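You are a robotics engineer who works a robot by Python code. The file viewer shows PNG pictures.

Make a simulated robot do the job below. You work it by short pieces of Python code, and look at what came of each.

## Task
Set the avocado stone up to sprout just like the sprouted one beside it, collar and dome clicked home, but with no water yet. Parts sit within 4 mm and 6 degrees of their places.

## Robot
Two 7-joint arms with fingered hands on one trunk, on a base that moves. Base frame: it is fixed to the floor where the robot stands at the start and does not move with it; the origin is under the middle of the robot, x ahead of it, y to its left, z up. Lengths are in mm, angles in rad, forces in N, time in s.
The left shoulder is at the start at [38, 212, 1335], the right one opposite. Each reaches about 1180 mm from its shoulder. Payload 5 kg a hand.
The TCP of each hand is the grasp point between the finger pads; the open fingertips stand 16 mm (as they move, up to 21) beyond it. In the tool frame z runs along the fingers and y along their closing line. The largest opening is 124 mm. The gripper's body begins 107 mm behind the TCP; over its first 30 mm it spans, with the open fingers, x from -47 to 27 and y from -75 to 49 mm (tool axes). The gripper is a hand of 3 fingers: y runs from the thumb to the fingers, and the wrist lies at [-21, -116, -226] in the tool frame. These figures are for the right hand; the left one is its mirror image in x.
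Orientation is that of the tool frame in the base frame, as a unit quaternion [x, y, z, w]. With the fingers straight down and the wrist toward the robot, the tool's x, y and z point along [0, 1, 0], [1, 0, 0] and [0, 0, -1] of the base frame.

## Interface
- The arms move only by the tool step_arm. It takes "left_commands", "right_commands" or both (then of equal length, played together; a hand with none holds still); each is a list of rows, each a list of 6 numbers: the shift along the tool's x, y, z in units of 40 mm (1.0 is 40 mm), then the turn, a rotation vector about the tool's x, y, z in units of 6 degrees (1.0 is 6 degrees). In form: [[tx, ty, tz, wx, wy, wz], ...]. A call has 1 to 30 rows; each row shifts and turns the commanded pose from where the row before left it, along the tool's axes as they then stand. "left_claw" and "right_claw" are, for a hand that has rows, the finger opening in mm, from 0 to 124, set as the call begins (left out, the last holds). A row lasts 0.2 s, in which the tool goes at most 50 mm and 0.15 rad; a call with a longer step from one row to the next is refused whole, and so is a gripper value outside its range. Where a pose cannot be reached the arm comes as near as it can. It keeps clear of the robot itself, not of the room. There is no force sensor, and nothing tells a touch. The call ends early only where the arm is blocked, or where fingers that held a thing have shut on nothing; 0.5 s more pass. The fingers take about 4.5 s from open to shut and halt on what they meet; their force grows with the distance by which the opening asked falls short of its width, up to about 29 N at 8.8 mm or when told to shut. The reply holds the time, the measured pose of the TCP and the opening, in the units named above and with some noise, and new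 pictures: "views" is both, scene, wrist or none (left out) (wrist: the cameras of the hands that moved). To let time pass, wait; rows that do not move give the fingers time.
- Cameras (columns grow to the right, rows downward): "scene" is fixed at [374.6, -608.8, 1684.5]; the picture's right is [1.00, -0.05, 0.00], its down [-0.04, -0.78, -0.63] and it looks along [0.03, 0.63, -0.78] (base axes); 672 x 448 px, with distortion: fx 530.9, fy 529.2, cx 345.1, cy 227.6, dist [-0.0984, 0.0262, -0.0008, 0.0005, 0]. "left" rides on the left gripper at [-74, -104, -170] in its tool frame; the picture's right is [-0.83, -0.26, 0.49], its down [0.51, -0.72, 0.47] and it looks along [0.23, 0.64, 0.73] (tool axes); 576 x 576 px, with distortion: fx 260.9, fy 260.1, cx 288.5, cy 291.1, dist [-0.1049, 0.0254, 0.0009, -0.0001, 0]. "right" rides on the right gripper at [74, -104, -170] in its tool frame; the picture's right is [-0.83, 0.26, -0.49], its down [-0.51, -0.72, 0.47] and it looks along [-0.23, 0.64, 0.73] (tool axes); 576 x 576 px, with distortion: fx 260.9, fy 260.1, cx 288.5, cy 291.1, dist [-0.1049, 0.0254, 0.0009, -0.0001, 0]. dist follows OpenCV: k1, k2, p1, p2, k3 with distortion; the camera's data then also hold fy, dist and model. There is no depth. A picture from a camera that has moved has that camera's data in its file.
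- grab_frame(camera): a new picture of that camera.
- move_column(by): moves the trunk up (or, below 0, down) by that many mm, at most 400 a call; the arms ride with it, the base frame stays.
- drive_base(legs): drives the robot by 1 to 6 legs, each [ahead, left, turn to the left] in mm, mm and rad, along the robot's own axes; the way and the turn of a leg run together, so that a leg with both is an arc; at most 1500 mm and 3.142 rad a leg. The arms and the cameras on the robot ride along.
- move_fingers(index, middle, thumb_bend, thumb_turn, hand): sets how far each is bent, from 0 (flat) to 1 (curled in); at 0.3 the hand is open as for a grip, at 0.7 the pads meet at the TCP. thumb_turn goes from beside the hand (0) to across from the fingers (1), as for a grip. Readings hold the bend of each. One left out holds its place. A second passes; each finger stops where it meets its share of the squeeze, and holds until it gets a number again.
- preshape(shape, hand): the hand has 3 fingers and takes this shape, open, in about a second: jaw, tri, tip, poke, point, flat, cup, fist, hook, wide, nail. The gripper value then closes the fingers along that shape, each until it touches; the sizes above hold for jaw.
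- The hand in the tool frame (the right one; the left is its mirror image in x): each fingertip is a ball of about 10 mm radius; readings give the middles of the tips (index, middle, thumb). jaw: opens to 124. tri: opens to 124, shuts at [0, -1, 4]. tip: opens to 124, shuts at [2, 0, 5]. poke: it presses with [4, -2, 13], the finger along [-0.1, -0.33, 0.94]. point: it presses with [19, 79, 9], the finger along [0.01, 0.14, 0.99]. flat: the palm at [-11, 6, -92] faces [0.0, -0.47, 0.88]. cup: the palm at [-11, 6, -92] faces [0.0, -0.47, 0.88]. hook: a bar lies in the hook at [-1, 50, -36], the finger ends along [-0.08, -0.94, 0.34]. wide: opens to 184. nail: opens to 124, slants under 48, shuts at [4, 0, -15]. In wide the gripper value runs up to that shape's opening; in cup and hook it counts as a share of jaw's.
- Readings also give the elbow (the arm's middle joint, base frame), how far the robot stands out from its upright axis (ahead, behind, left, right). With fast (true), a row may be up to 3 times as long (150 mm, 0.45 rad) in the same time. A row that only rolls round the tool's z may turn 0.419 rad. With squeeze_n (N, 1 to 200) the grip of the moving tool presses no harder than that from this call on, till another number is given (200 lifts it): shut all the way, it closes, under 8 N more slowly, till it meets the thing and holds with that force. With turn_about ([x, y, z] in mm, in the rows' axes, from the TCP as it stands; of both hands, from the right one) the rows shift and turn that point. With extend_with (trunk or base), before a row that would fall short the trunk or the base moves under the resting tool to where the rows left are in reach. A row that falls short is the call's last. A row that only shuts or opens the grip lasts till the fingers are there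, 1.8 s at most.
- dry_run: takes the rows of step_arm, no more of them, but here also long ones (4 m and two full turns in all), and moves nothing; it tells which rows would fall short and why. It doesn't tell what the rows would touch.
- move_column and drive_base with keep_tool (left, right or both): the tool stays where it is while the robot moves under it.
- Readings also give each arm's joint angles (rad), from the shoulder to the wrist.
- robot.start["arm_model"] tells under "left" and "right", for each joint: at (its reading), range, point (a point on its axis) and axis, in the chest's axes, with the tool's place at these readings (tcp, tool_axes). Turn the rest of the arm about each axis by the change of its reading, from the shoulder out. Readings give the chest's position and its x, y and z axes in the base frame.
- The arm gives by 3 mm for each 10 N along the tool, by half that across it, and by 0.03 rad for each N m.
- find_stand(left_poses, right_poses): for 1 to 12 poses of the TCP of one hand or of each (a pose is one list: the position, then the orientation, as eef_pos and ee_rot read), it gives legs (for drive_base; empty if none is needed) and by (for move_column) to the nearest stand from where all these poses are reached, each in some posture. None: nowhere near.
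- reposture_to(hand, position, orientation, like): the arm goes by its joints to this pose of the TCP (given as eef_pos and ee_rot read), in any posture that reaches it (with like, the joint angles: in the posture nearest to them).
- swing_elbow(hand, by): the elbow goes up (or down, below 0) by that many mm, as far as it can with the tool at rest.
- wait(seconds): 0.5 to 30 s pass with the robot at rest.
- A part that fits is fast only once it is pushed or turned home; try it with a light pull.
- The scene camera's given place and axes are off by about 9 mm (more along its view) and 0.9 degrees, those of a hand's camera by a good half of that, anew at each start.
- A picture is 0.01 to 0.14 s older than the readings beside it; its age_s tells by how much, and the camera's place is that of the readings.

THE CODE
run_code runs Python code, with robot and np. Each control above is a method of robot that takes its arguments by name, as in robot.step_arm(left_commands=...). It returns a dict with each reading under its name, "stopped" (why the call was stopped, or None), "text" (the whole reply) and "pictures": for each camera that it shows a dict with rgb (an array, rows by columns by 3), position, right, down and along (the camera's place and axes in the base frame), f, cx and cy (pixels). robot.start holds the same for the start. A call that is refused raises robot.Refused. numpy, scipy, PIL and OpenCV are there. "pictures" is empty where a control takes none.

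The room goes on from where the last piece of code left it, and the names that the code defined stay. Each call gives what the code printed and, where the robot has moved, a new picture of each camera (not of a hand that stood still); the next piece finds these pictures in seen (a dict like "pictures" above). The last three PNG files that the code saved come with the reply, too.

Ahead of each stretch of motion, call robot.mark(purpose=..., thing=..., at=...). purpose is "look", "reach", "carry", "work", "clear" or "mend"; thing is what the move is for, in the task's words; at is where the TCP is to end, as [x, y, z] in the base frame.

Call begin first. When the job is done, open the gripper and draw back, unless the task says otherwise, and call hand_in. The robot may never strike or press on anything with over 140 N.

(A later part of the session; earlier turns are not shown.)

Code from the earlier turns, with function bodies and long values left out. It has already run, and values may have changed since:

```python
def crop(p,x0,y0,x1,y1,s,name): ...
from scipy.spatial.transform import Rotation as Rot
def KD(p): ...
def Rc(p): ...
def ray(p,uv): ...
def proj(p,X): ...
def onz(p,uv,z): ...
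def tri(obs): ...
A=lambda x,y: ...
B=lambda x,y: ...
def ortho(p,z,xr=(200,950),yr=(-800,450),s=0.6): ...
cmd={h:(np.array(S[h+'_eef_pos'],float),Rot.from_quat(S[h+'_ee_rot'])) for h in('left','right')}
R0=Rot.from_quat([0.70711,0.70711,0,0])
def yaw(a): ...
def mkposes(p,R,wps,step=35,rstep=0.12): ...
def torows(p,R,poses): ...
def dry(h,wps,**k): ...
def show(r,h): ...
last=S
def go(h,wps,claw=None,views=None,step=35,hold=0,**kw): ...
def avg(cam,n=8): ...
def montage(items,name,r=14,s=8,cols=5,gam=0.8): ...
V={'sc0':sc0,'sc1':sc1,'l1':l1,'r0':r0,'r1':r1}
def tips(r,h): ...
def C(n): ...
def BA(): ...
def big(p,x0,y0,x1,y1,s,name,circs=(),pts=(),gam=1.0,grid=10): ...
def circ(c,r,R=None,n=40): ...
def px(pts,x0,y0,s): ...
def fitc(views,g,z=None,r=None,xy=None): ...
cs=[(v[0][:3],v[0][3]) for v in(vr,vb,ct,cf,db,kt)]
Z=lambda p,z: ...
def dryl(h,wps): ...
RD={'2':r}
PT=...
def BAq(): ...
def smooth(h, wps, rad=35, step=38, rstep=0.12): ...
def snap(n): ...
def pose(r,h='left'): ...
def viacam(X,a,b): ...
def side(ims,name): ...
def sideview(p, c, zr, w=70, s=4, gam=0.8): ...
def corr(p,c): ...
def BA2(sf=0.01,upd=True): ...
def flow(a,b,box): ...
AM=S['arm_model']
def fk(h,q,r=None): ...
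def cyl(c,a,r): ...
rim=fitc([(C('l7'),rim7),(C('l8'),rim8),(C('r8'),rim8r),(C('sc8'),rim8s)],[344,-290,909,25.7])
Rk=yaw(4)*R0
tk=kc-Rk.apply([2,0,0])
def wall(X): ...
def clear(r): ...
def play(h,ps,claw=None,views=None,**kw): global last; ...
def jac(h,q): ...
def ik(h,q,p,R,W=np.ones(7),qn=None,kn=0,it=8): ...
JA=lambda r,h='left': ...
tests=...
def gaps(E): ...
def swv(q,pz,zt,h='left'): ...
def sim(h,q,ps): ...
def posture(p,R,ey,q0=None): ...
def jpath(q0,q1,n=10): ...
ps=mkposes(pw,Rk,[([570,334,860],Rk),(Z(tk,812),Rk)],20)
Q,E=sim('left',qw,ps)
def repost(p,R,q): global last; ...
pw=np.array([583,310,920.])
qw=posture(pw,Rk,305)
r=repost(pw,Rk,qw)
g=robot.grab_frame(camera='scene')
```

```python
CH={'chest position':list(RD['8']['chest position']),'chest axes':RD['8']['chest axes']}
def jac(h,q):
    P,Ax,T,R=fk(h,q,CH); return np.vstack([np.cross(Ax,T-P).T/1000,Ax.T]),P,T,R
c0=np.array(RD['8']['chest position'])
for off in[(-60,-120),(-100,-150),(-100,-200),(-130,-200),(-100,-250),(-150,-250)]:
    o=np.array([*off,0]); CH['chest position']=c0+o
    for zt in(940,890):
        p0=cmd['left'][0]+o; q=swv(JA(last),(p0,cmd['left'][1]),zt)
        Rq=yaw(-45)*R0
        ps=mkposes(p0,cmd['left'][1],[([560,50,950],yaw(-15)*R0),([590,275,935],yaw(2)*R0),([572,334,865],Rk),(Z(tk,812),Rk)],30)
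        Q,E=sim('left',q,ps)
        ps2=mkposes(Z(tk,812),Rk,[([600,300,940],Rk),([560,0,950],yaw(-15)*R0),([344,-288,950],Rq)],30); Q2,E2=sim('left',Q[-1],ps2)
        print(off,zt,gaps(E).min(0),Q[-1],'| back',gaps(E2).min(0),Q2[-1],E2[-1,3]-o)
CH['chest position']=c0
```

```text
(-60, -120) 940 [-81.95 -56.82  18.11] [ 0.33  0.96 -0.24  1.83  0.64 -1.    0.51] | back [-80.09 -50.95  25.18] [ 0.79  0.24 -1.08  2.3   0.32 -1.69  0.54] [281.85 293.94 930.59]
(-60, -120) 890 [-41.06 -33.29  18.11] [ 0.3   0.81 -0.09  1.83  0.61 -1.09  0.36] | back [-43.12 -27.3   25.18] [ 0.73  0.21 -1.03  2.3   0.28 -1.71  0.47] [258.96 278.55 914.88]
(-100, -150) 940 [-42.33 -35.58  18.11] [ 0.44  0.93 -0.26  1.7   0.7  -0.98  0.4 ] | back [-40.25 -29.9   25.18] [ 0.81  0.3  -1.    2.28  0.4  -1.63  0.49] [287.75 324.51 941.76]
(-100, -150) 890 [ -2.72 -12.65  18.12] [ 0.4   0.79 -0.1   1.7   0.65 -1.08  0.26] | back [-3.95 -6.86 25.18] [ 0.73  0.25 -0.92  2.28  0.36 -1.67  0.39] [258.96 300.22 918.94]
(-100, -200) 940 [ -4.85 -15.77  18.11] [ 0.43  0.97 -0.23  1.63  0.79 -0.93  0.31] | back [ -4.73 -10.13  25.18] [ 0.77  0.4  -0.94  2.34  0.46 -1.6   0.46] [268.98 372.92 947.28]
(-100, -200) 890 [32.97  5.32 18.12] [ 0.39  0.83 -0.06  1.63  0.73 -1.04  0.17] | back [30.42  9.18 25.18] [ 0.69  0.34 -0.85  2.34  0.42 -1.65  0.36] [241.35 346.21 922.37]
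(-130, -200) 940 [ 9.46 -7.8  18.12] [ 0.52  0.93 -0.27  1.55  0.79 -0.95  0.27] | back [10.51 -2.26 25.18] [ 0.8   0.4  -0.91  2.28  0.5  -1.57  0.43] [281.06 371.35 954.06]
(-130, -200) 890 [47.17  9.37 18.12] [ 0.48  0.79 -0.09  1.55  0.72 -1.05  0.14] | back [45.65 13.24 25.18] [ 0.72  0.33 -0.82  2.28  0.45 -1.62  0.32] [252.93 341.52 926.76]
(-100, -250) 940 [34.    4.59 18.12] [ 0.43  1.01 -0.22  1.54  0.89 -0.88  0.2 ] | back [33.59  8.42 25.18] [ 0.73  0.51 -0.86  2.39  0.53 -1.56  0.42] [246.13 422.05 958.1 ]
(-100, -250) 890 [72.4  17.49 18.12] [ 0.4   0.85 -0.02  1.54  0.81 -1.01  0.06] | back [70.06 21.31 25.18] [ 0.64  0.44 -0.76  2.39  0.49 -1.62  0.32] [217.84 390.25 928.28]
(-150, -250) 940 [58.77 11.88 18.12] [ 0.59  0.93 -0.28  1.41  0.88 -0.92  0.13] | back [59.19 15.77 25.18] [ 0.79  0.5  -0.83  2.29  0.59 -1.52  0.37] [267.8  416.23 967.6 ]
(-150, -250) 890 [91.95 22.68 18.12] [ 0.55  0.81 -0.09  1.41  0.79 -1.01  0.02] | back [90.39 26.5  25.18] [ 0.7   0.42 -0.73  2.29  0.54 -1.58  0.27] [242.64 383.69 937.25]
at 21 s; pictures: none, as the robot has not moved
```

```python
o=np.array([-130,-200,0.]); q=JA(last)
for t in np.linspace(0,1,9):
    CH['chest position']=c0+o*t; Q,E=sim('left',q,[cmd['left']]); q=Q[-1]; print(t,q,E[-1,3],gaps(E)[0])
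qd=q
for zt in(940,920,900,890):
    q=swv(qd,cmd['left'],zt)
    ps=mkposes(*cmd['left'],[([580,275,945],yaw(2)*R0),([572,334,865],Rk),(Z(tk,812),Rk)],30)
    Q,E=sim('left',q,ps)
    ps2=mkposes(Z(tk,812),Rk,[([570,320,955],Rk),([344,-288,955],Rq)],30); Q2,E2=sim('left',Q[-1],ps2)
    print(zt,q,gaps(E).min(0),Q[-1],E[-1,3],'| back',gaps(E2).min(0),Q2[-1],E2[-1,3]-o)
CH['chest position']=c0
```

```text
0.0 [ 0.74  0.4  -0.93  2.41  0.36 -1.69  0.61] [257.57 371.94 940.3 ] [  3.03 165.11 366.99]
0.125 [ 0.74  0.46 -0.88  2.4   0.42 -1.65  0.58] [237.47 372.16 949.36] [  5.56 165.05 366.99]
0.25 [ 0.74  0.51 -0.83  2.39  0.47 -1.61  0.55] [216.59 371.3  959.33] [  9.26 165.59 366.99]
0.375 [ 0.74  0.56 -0.78  2.38  0.53 -1.56  0.52] [195.11 369.12 970.04] [ 14.35 166.85 366.99]
0.5 [ 0.73  0.61 -0.74  2.36  0.58 -1.52  0.49] [173.24 365.4  981.29] [ 21.03 168.97 366.99]
0.625 [ 0.73  0.66 -0.7   2.33  0.64 -1.47  0.45] [151.21 359.97 992.87] [ 29.41 172.05 366.99]
0.75 [ 0.73  0.7  -0.66  2.31  0.69 -1.43  0.41] [ 129.25  352.73 1004.54] [ 39.58 176.14 366.99]
0.875 [ 0.73  0.74 -0.62  2.27  0.75 -1.39  0.37] [ 107.58  343.62 1016.09] [ 51.57 181.28 366.99]
1.0 [ 0.73  0.78 -0.59  2.23  0.8  -1.35  0.32] [  86.44  332.63 1027.32] [ 65.35 187.47 366.99]
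940 [ 0.56  0.51 -0.32  2.23  0.69 -1.57  0.08] [91.23 24.23 18.12] [ 0.48  0.65  0.07  1.55  0.63 -1.15 -0.  ] [ 16.91 301.35 969.26] | back [75.56 24.98 22.04] [ 0.63  0.24 -0.72  2.29  0.4  -1.69  0.2 ] [223.34 300.25 901.91]
920 [ 0.54  0.43 -0.26  2.23  0.66 -1.63  0.01] [117.86  32.24  18.12] [ 0.49  0.57  0.15  1.55  0.58 -1.19 -0.07] [ 23.98 275.03 951.91] | back [101.28  33.08  22.04] [ 0.6   0.2  -0.69  2.29  0.37 -1.71  0.16] [211.93 285.14 894.39]
900 [ 0.51  0.33 -0.19  2.23  0.6  -1.69 -0.08] [151.99  42.33  18.12] [ 0.51  0.49  0.23  1.55  0.52 -1.24 -0.16] [ 35.46 241.51 934.33] | back [134.24  43.3   22.04] [ 0.6   0.21 -0.7   2.29  0.37 -1.71  0.16] [213.06 286.66 895.1 ]
890 [ 0.5   0.26 -0.14  2.23  0.56 -1.74 -0.14] [165.23  46.45  18.12] [ 0.52  0.45  0.27  1.55  0.5  -1.26 -0.2 ] [ 40.92 227.71 928.46] | back [147.85  47.49  22.04] [ 0.6   0.21 -0.69  2.29  0.37 -1.71  0.16] [212.85 286.39 894.97]
at 21 s; pictures: none, as the robot has not moved
```

```python
robot.mark(purpose='mend',thing='left elbow away from the wall',at=[float(v) for v in cmd['left'][0]+[-30,-70,0]])
r=robot.drive_base(legs=[[-30,-70,0]]); last=r; print(r['text']); cmd['left']=pose(r); cmd['right']=pose(r,'right'); clear(r)
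```

```text
time: 23.0
left_eef_pos: [402.4, -143.6, 959.8]
left_ee_rot: [0.888, 0.46, -0.007, 0.008]
left_width: 76.1
left_shape: jaw
left_bend: [0.45, 0.46, 0.45, 1.0]
left_fingertips: [[-8.7, 48.5, 5.6], [16.7, 48.2, 5.1], [-0.6, -49.1, 3.3]]
left_joint angles: [0.742, 0.407, -0.929, 2.405, 0.36, -1.684, 0.609]
left_elbow: [225.1, 302.1, 937.5]
right_eef_pos: [466.5, -573.1, 1109.5]
right_ee_rot: [0.301, 0.954, 0.002, -0.001]
right_width: 123.8
right_shape: jaw
right_bend: [0.3, 0.3, 0.3, 0.97]
right_fingertips: [[9.2, 71.3, 3.9], [-15.7, 72.3, 4.5], [-0.4, -72.5, 2.0]]
right_joint angles: [0.326, 0.997, 0.454, 1.965, 1.6, -1.707, -0.651]
right_elbow: [47.7, -694.9, 1088.2]
trunk travel left (down, up): [-520.0, 44.0]
robot x, y, heading: [-29.9, -73.0, -0.005]
stands out: [576.0, 260.0, 465.0, 734.0]
chest position: [-11.7, -71.2, 1341.1]
chest axes: [[0.9601, -0.002, -0.2796], [0.0022, 1.0, 0.0006], [0.2796, -0.0012, 0.9601]]
wall gap elbow 78.27893948834787 forearm 237.64620796650587 wrist 440.01596914836654
at 23 s; pictures: scene, right, left
```

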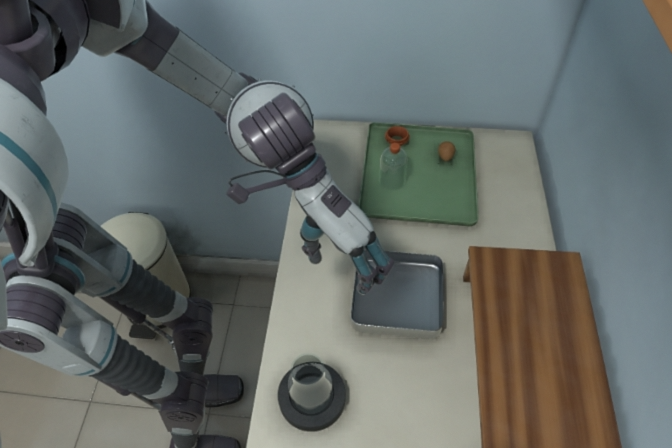

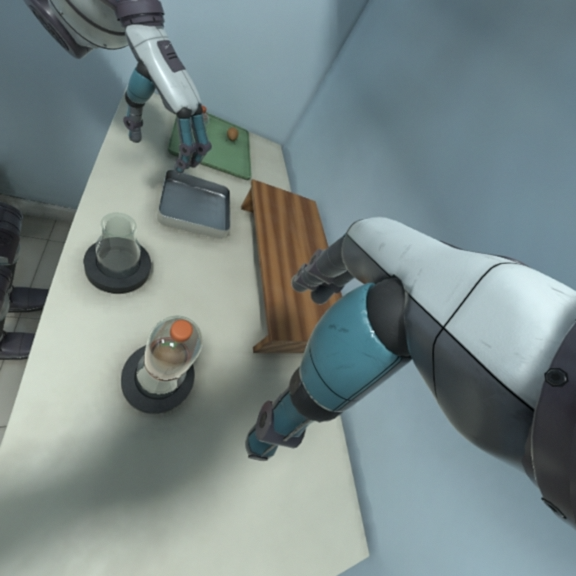

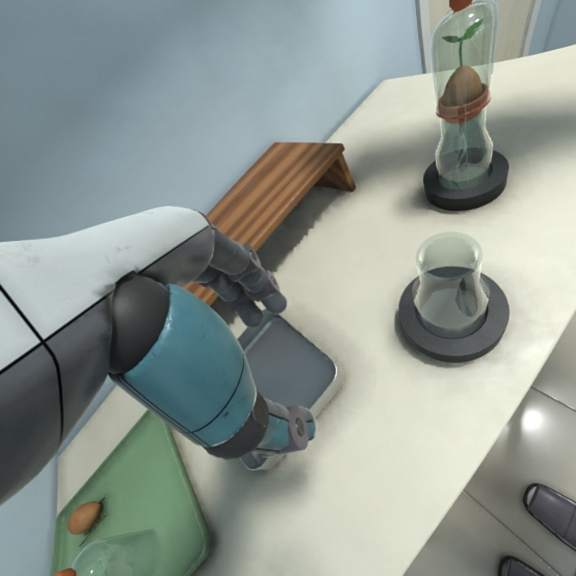

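```python
def roll(phi,psi): return yaw(psi)*Rot.from_euler('x',phi,degrees=True)*R0
c1=np.array(last['chest position'])
for o in([-100,-130,0.],[-130,-110,0.],[-150,-150,0.]):
    o=np.array(o); q=JA(last); G=[]
    for t in np.linspace(0,1,6):
        CH['chest position']=c1+o*t; Q,E=sim('left',q,[cmd['left']]); q=Q[-1]; G.append(gaps(E)[0,0])
    print(o,np.array(G),E[-1,3]); q=swv(q,cmd['left'],895); print(q,jac('left',q)[1][3]-c1-o); cur=cmd['left']
    Rq=yaw(-40)*R0
    for n,w in [('collar',[([580,275,945],yaw(2)*R0),([572,334,865],Rk),(Z(tk,812),Rk)]),('vase',[([570,320,950],Rk),([344,-288,950],Rq)]),
      ('stone',[([670,230,950],roll(45,-8)),([677,275,810],roll(45,-8))]),('vase',[([670,230,950],roll(45,-8)),([344,-288,970],roll(-45,-40)),([344,-288,935],roll(-45,-40))]),
      ('dome',[([344,-288,990],roll(-45,-40)),([541,209,950],yaw(0)*R0),([541,209,890],R0)]),('vase',[([541,209,980],R0),([380,-200,1090],Rq),([344,-288,1090],Rq),([344,-288,1020],Rq)])]:
        ps=mkposes(*cur,w,35); Q,E=sim('left',q,ps); q=Q[-1]; cur=ps[-1]; print(' ',n,gaps(E).min(0),'q4max %.2f'%Q[:,3].max(),q,'elbow',E[-1,3],'zmin %.0f'%E[:,3,2].min())
```

```text
[-100. -130.    0.] [ 75.5   78.6   83.3   89.86  98.44 109.13] [107.65 285.51 997.14]
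[ 0.52  0.29 -0.34  2.29  0.49 -1.7   0.04] [ 157.88  337.12 -447.44]
  collar [138.85  38.43  18.12] q4max 2.28 [ 0.5   0.52  0.2   1.55  0.55 -1.22 -0.13] elbow [ 30.55 254.53 941.18] zmin 897
  vase [122.81  39.67  23.02] q4max 2.32 [ 0.6   0.21 -0.72  2.29  0.31 -1.71  0.24] elbow [ 78.97  87.25 894.03] zmin 889
  stone [ 92.3  132.12 208.92] q4max 2.29 [ 0.79  0.66 -0.6   1.44 -0.09 -1.1   0.18] elbow [ 121.89  286.49 1006.8 ] zmin 906
  vase [ 92.35 134.   218.03] q4max 2.12 [ 0.44  0.19 -0.35  2.07  1.03 -1.48  0.24] elbow [ 12.9   88.63 874.01] zmin 874
  dome [ 97.74  98.55 143.45] q4max 2.16 [ 0.47  0.64 -0.02  1.87  0.57 -1.35  0.2 ] elbow [ 13.84 295.14 964.22] zmin 877
  vase [ 91.02  94.67 143.45] q4max 2.37 [ 1.15  0.49 -1.11  2.34  0.65 -1.59  0.78] elbow [ 250.37  205.86 1062.64] zmin 972
[-130. -110.    0.] [ 75.5   79.31  85.14  93.1  103.23 115.5 ] [102.49 279.79 992.85]
[ 0.56  0.22 -0.36  2.22  0.45 -1.71  0.01] [ 180.58  306.14 -447.44]
  collar [140.44  38.78  18.12] q4max 2.20 [ 0.57  0.48  0.17  1.5   0.49 -1.23 -0.13] elbow [ 30.72 254.9  940.09] zmin 896
  vase [126.08  40.29  23.02] q4max 2.24 [ 0.6   0.12 -0.68  2.21  0.27 -1.71  0.17] elbow [ 54.25  65.7  890.86] zmin 889
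  stone [105.17 138.77 208.92] q4max 2.20 [ 0.84  0.58 -0.59  1.36 -0.12 -1.09  0.15] elbow [ 118.23  275.78 1000.74] zmin 901
  vase [105.23 140.84 218.03] q4max 2.03 [ 0.47  0.08 -0.31  1.99  0.97 -1.54  0.19] elbow [  1.2   59.69 872.86] zmin 873
  dome [114.86 109.09 143.45] q4max 2.09 [ 0.54  0.55 -0.03  1.82  0.5  -1.38  0.15] elbow [ 17.27 278.83 949.53] zmin 877
  vase [108.78 105.57 143.45] q4max 2.28 [ 1.13  0.42 -1.07  2.25  0.64 -1.6   0.72] elbow [ 225.49  198.5  1051.15] zmin 957
[-150. -150.    0.] [ 75.5   80.28  88.14  99.34 113.98 131.97] [  72.87  267.25 1008.09]
[ 0.56  0.23 -0.25  2.18  0.5  -1.71 -0.08] [ 180.09  310.46 -446.67]
  collar [179.64  50.5   18.12] q4max 2.16 [ 0.64  0.47  0.22  1.37  0.5  -1.21 -0.23] elbow [ 39.29 215.09 952.5 ] zmin 897
  vase [166.48  52.15  23.02] q4max 2.22 [ 0.58  0.13 -0.57  2.21  0.32 -1.71  0.07] elbow [ 24.28  34.28 887.78] zmin 888
  stone [164.17 172.29 208.92] q4max 2.20 [ 0.83  0.53 -0.45  1.26 -0.14 -1.01  0.02] elbow [104.63 217.28 992.46] zmin 895
  vase [164.19 174.23 218.03] q4max 2.00 [ 0.49  0.08 -0.22  1.95  1.01 -1.6   0.13] elbow [-12.    22.5  874.92] zmin 875
  dome [158.08 128.32 143.45] q4max 2.04 [ 0.58  0.54  0.03  1.72  0.52 -1.37  0.05] elbow [ 12.89 235.5  953.39] zmin 879
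  vase [151.73 126.31 143.45] q4max 2.28 [ 1.05  0.47 -0.95  2.25  0.67 -1.59  0.6 ] elbow [ 178.16  181.23 1033.88] zmin 961
at 23 s; pictures: none, as the robot has not moved
```

```python
robot.mark(purpose='mend',thing='left elbow away from the wall',at=[float(v) for v in cmd['left'][0]])
r=robot.drive_base(legs=[[-130,-150,0]],keep_tool='left'); last=r; show(r,'left'); print(r['robot x, y, heading'],r['right_eef_pos']); clear(r)
if not r['stopped']:
    r=robot.swing_elbow(hand='left',by=float(round(900-r['left_elbow'][2]))); last=r; show(r,'left'); clear(r)
cmd['left']=pose(r); cmd['right']=pose(r,'right')
CH.update({k:r[k] for k in CH})
snap('11')
pts=[PT[k] for k in('sBL','sFL','sFR','tFL','tBL','mk','knob','Stone')]; cs2=[([344.3,-290.5,803.7],58),(rim[0][:3],26.4)]
big(C('l11'),0,0,576,576,2,'a.png',cs2,pts,grid=50); big(C('r11'),50,50,400,400,3,'b.png',cs2,pts,grid=50)
```

```text
t 27.8 stopped None
  eef_pos [402.7, -142.3, 959.3]
  ee_rot [0.889, 0.459, -0.007, 0.009]
  width 76.1
  bend [0.45, 0.46, 0.45, 1.0]
  fingertips [[-8.7, 48.5, 5.6], [16.7, 48.2, 5.1], [-0.6, -49.1, 3.3]]
  joint angles [0.761, 0.672, -0.648, 2.229, 0.712, -1.419, 0.363]
  elbow [87.7, 276.9, 1003.7]
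  err [ 0.3  1.3 -0.5] [-0.1  -0.05 -0.15] chest [-141.0, -216.4, 1340.7]
[-160.5, -216.0, -0.007] [335.0, -719.3, 1109.2]
wall gap elbow 125.9909343270919 forearm 253.28655924777155 wrist 437.9649120617828
t 29.2 stopped None
  eef_pos [403.1, -142.5, 959.6]
  ee_rot [0.889, 0.458, -0.009, 0.01]
  width 76.1
  bend [0.45, 0.46, 0.45, 1.0]
  fingertips [[-8.7, 48.5, 5.6], [16.7, 48.2, 5.1], [-0.6, -49.1, 3.3]]
  joint angles [0.55, 0.312, -0.304, 2.229, 0.546, -1.676, 0.014]
  elbow [32.7, 129.8, 903.9]
  err [ 0.7  1.1 -0.2] [-0.31  0.1  -0.26] chest [-142.1, -216.0, 1341.7]
wall gap elbow 275.0262193948629 forearm 336.0817047289942 wrist 435.9513663629627
at 29 s; pictures: scene, right, a.png, b.png
```

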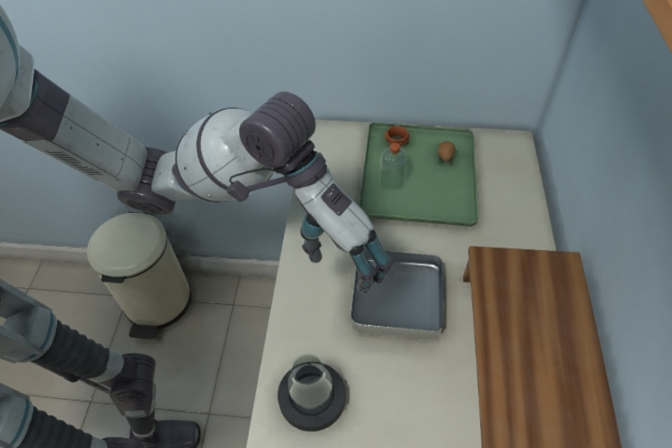

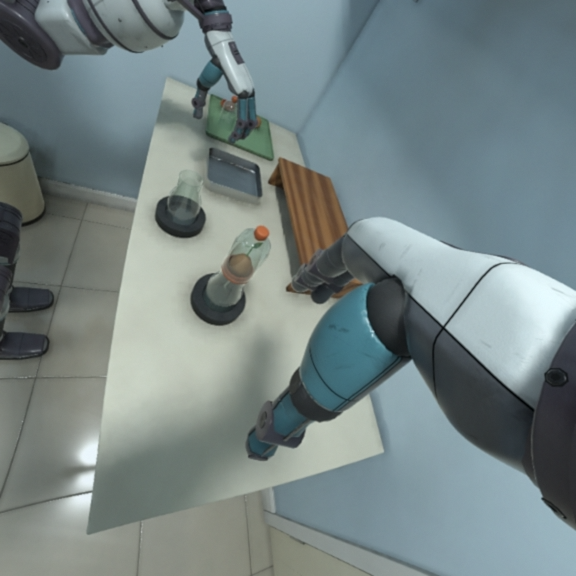

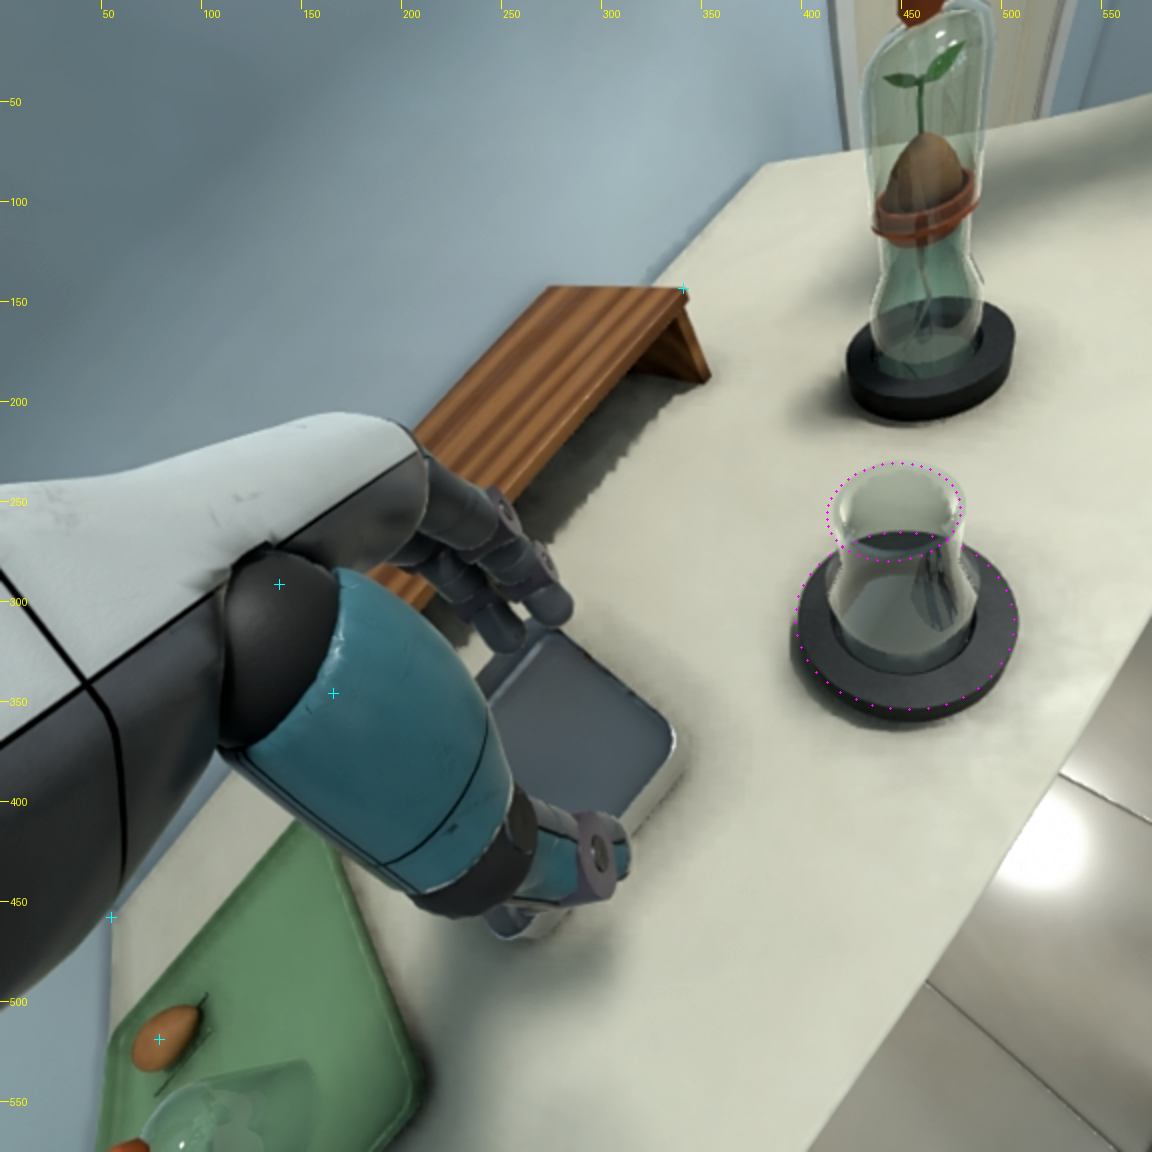

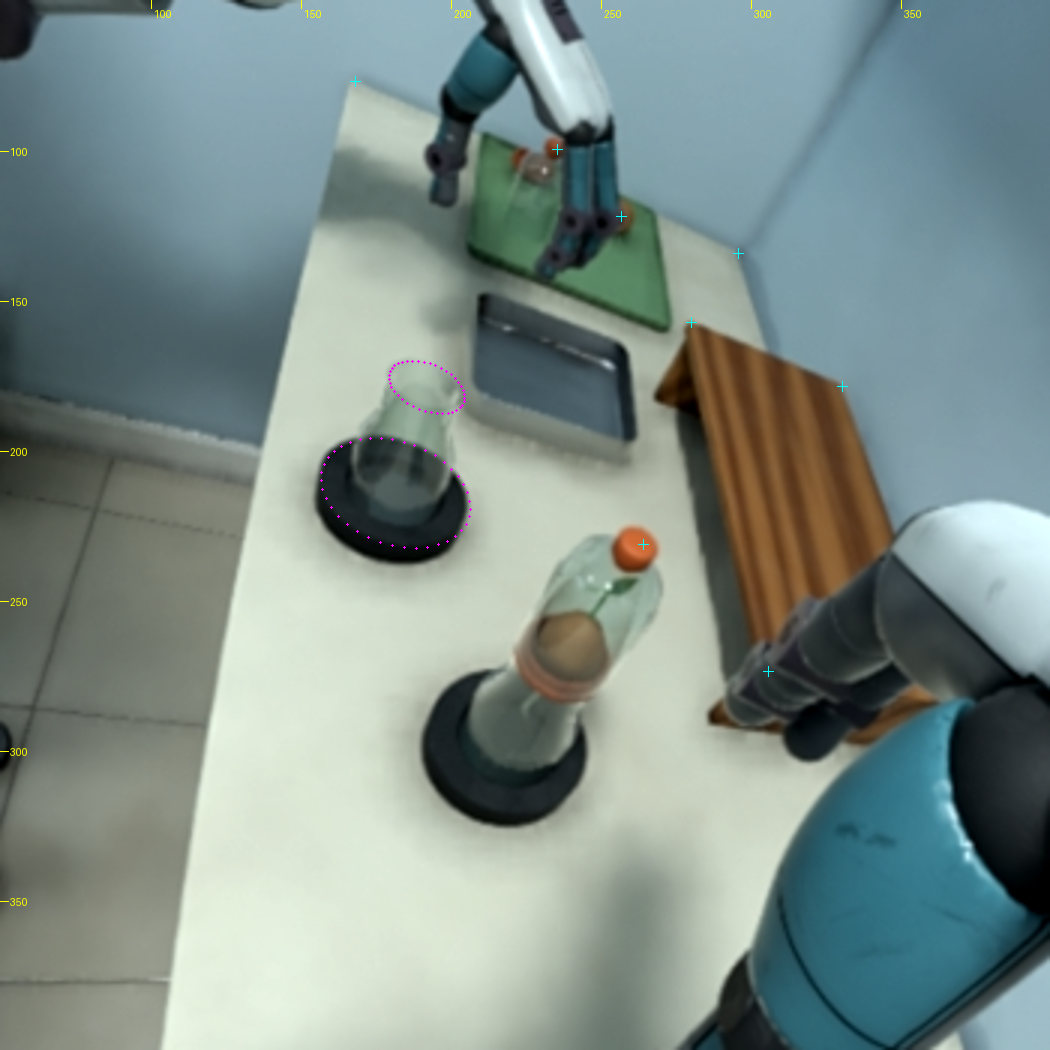

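```python
def check(ps,mins=(80,25,12)):
    CH.update({k:last[k] for k in CH}); Q,E=sim('left',JA(last),ps); g=gaps(E).min(0); print(len(ps),'rows; gaps',g,'q',Q[-1],'q4max %.2f'%Q[:,3].max(),'elbow',E[-1,3]); assert (g>np.array(mins)).all() and Q[:,3].max()<2.41; return ps
robot.mark(purpose='reach',thing='collar',at=list(Z(tk,812)))
ps=check(smooth('left',[([565,280,950],yaw(2)*R0),([569,336,860],Rk)],rad=30))
r=play('left',ps,claw=76); clear(r)
snap('12')
big(C('l12'),250,315,360,425,9,'a.png',[([568.5,342,810],26.3)]); big(C('sc12'),330,20,480,200,6,'b.png')
big(C('l12'),0,0,576,576,2,'c.png',[],pts,grid=50)
```

```text
17 rows; gaps [148.63  41.19  22.03] q [ 0.6   0.56  0.18  1.51  0.56 -1.28 -0.12] q4max 2.22 elbow [ 37.18 252.51 963.39]
t 33.1 stopped None
  eef_pos [570.4, 336.4, 864.2]
  ee_rot [0.683, 0.73, -0.001, 0.0]
  width 76.1
  bend [0.45, 0.46, 0.45, 1.0]
  fingertips [[-8.7, 48.5, 5.6], [16.7, 48.2, 5.1], [-0.6, -49.1, 3.3]]
  joint angles [0.597, 0.565, 0.175, 1.513, 0.571, -1.285, -0.113]
  elbow [38.3, 257.6, 964.7]
  err [1.4 0.4 4.2] [-0.08  0.08 -0.19] chest [-142.4, -216.6, 1342.5]
wall gap elbow 151.64628204817492 forearm 39.8131994044314 wrist 21.35606551572434
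at 33 s; pictures: scene, left, a.png, b.png, c.png
```

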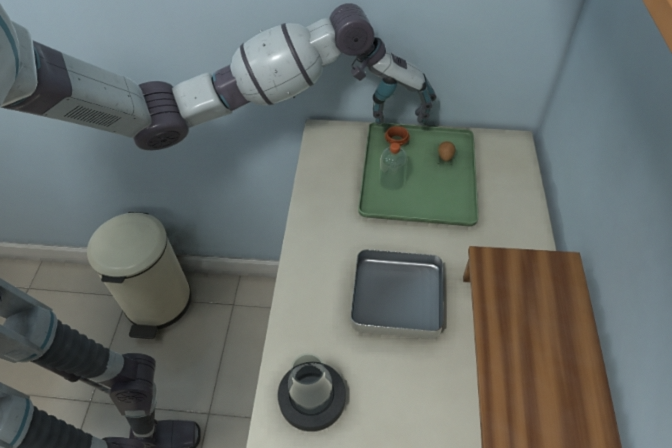

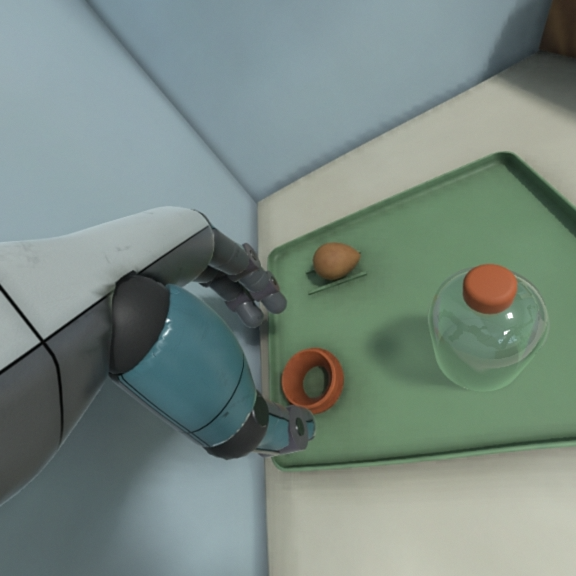

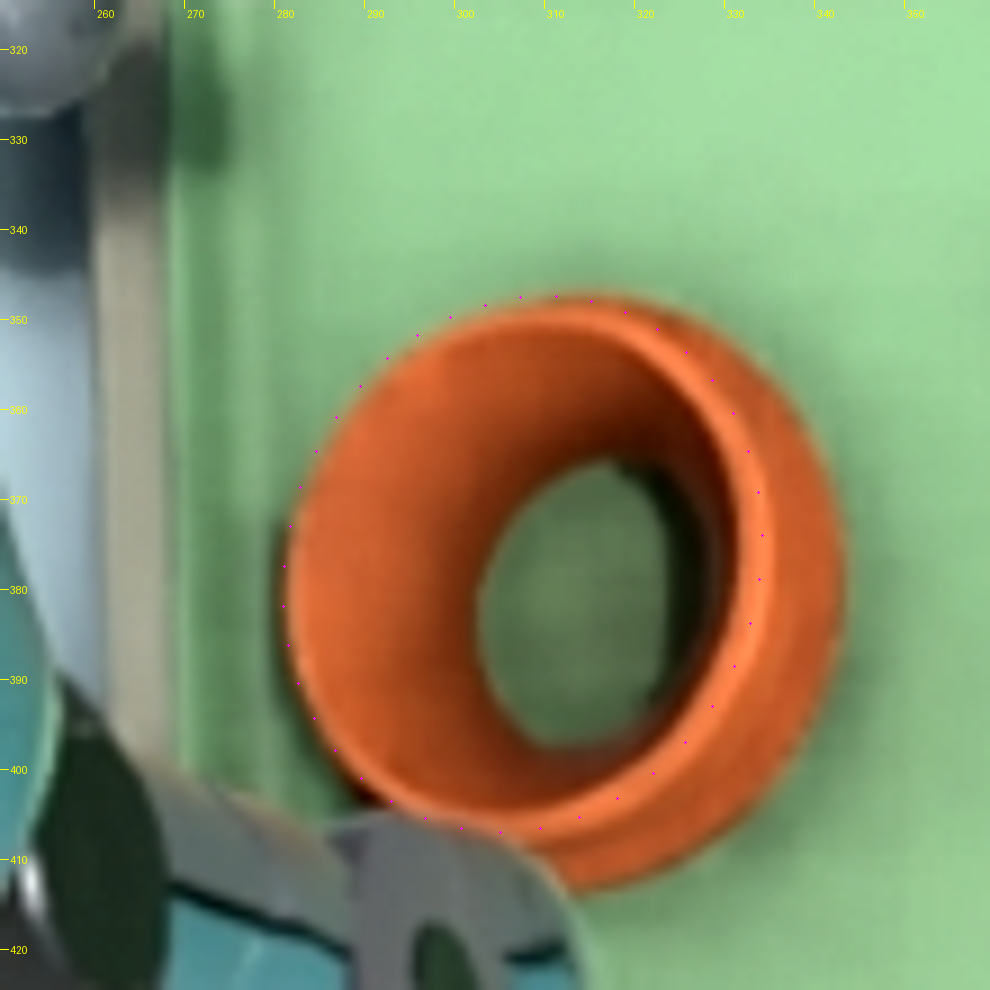

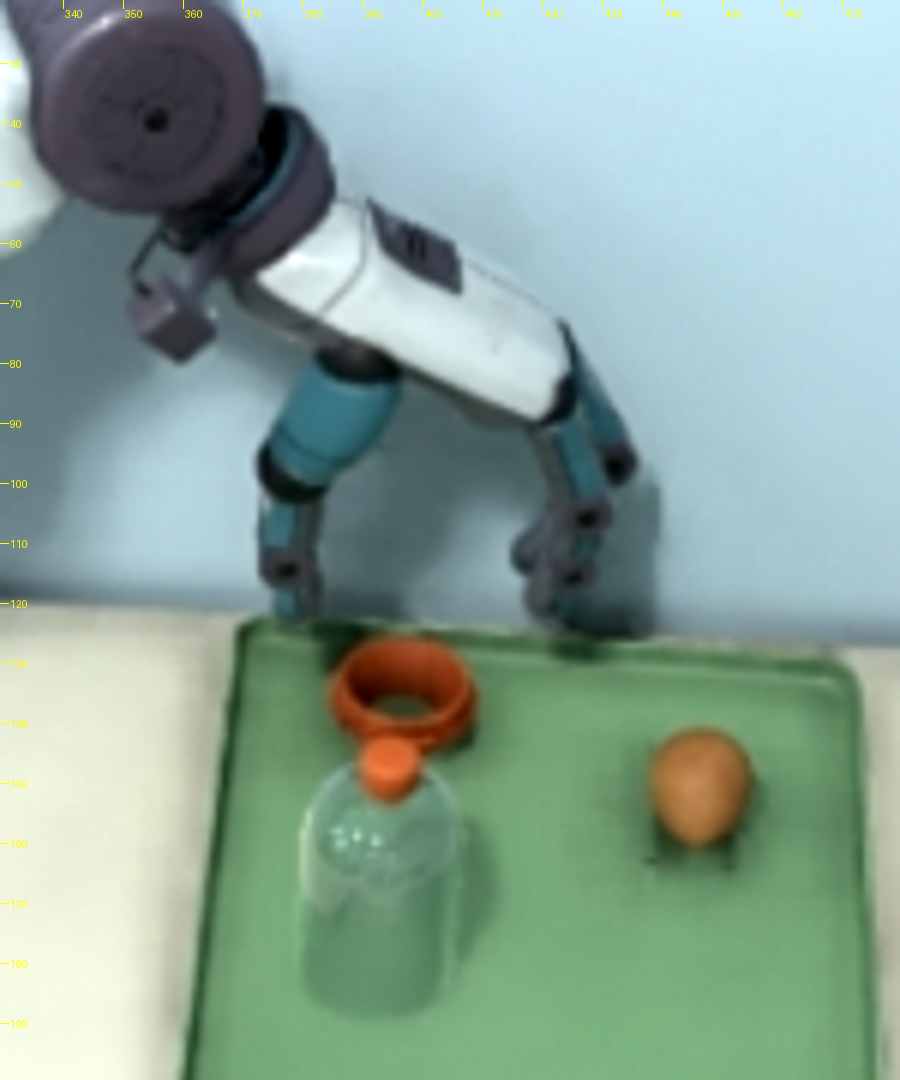

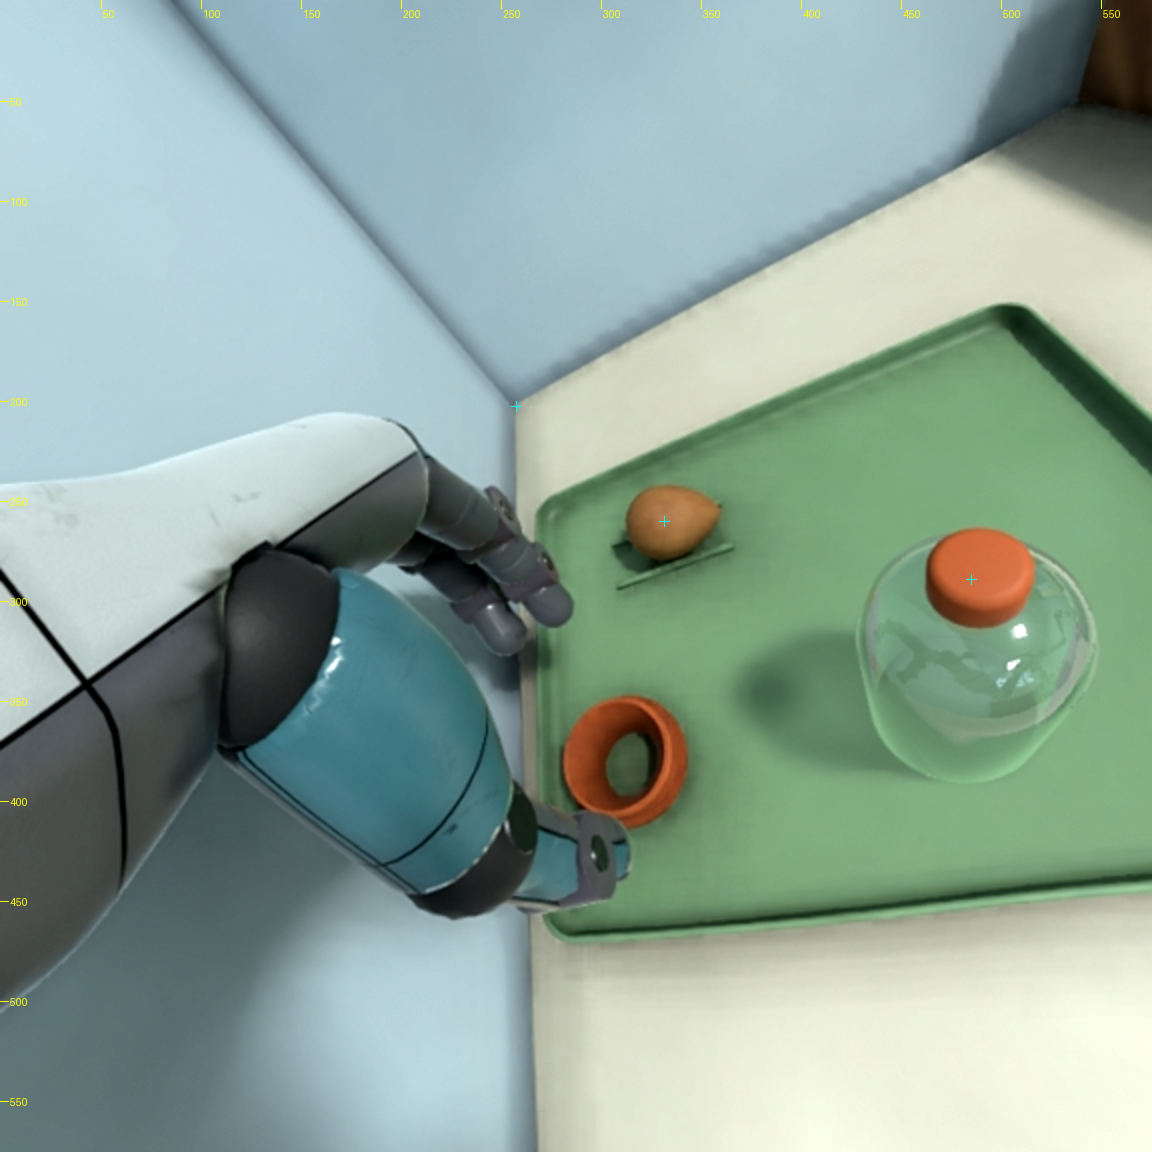

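```python
big(C('l12'),295,230,380,305,12,'a.png'); big(C('l12'),420,255,560,400,7,'b.png')
side([big(C('sc12'),430,135,465,170,16,None,grid=5),big(C('l1'),308,290,356,333,13,None,grid=5)],'c.png')
for i in range(3):
    g=robot.grab_frame(camera='left'); print(g.keys(),g['pictures']['left']['position'],g['pictures']['left']['along'])
p,R=pose(last); print(p+R.apply([-74,-104,-170]), fk('left',JA(last),last)[2])
for k in RD: p,R=pose(RD[k]); print(k,R.inv().apply(V['l'+k]['position']-p), fk('left',JA(RD[k]),RD[k])[2]-p)
```

```text
dict_keys(['stopped', 'text', 'taken', 'pictures']) [ 473.3  258.  1035.7] [ 0.62  0.27 -0.73]
dict_keys(['stopped', 'text', 'taken', 'pictures']) [ 473.3  258.  1035.7] [ 0.62  0.27 -0.73]
dict_keys(['stopped', 'text', 'taken', 'pictures']) [ 473.3  258.  1035.7] [ 0.62  0.27 -0.73]
[ 471.78  255.9  1034.45] [569.03 335.93 864.08]
2 [ -72.16 -101.83 -170.56] [ 0.26 -2.01 -0.76]
3 [ -72.68 -103.14 -172.24] [-0.17 -1.98  0.17]
4 [ -71.76 -104.31 -170.84] [ 0.35 -0.09 -0.53]
5 [ -70.73 -105.2  -171.34] [ 0.22 -0.58  0.09]
6 [ -72.05 -104.7  -170.54] [-0.34 -0.55  0.7 ]
7 [ -71.86 -104.32 -171.2 ] [ 0.35 -0.77  0.13]
8 [ -71.75 -106.1  -170.4 ] [-0.66 -0.78 -0.1 ]
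9 [ -72.49 -104.77 -170.41] [-0.28  0.49 -1.44]
10 [ -71.76 -102.93 -171.32] [ 2.31 -0.21  0.71]
11 [ -72.23 -104.32 -170.94] [-0.6   1.28  1.1 ]
12 [ -72.01 -102.35 -171.25] [-1.37 -0.47 -0.12]
at 33 s; pictures: a.png, b.png, c.png
```

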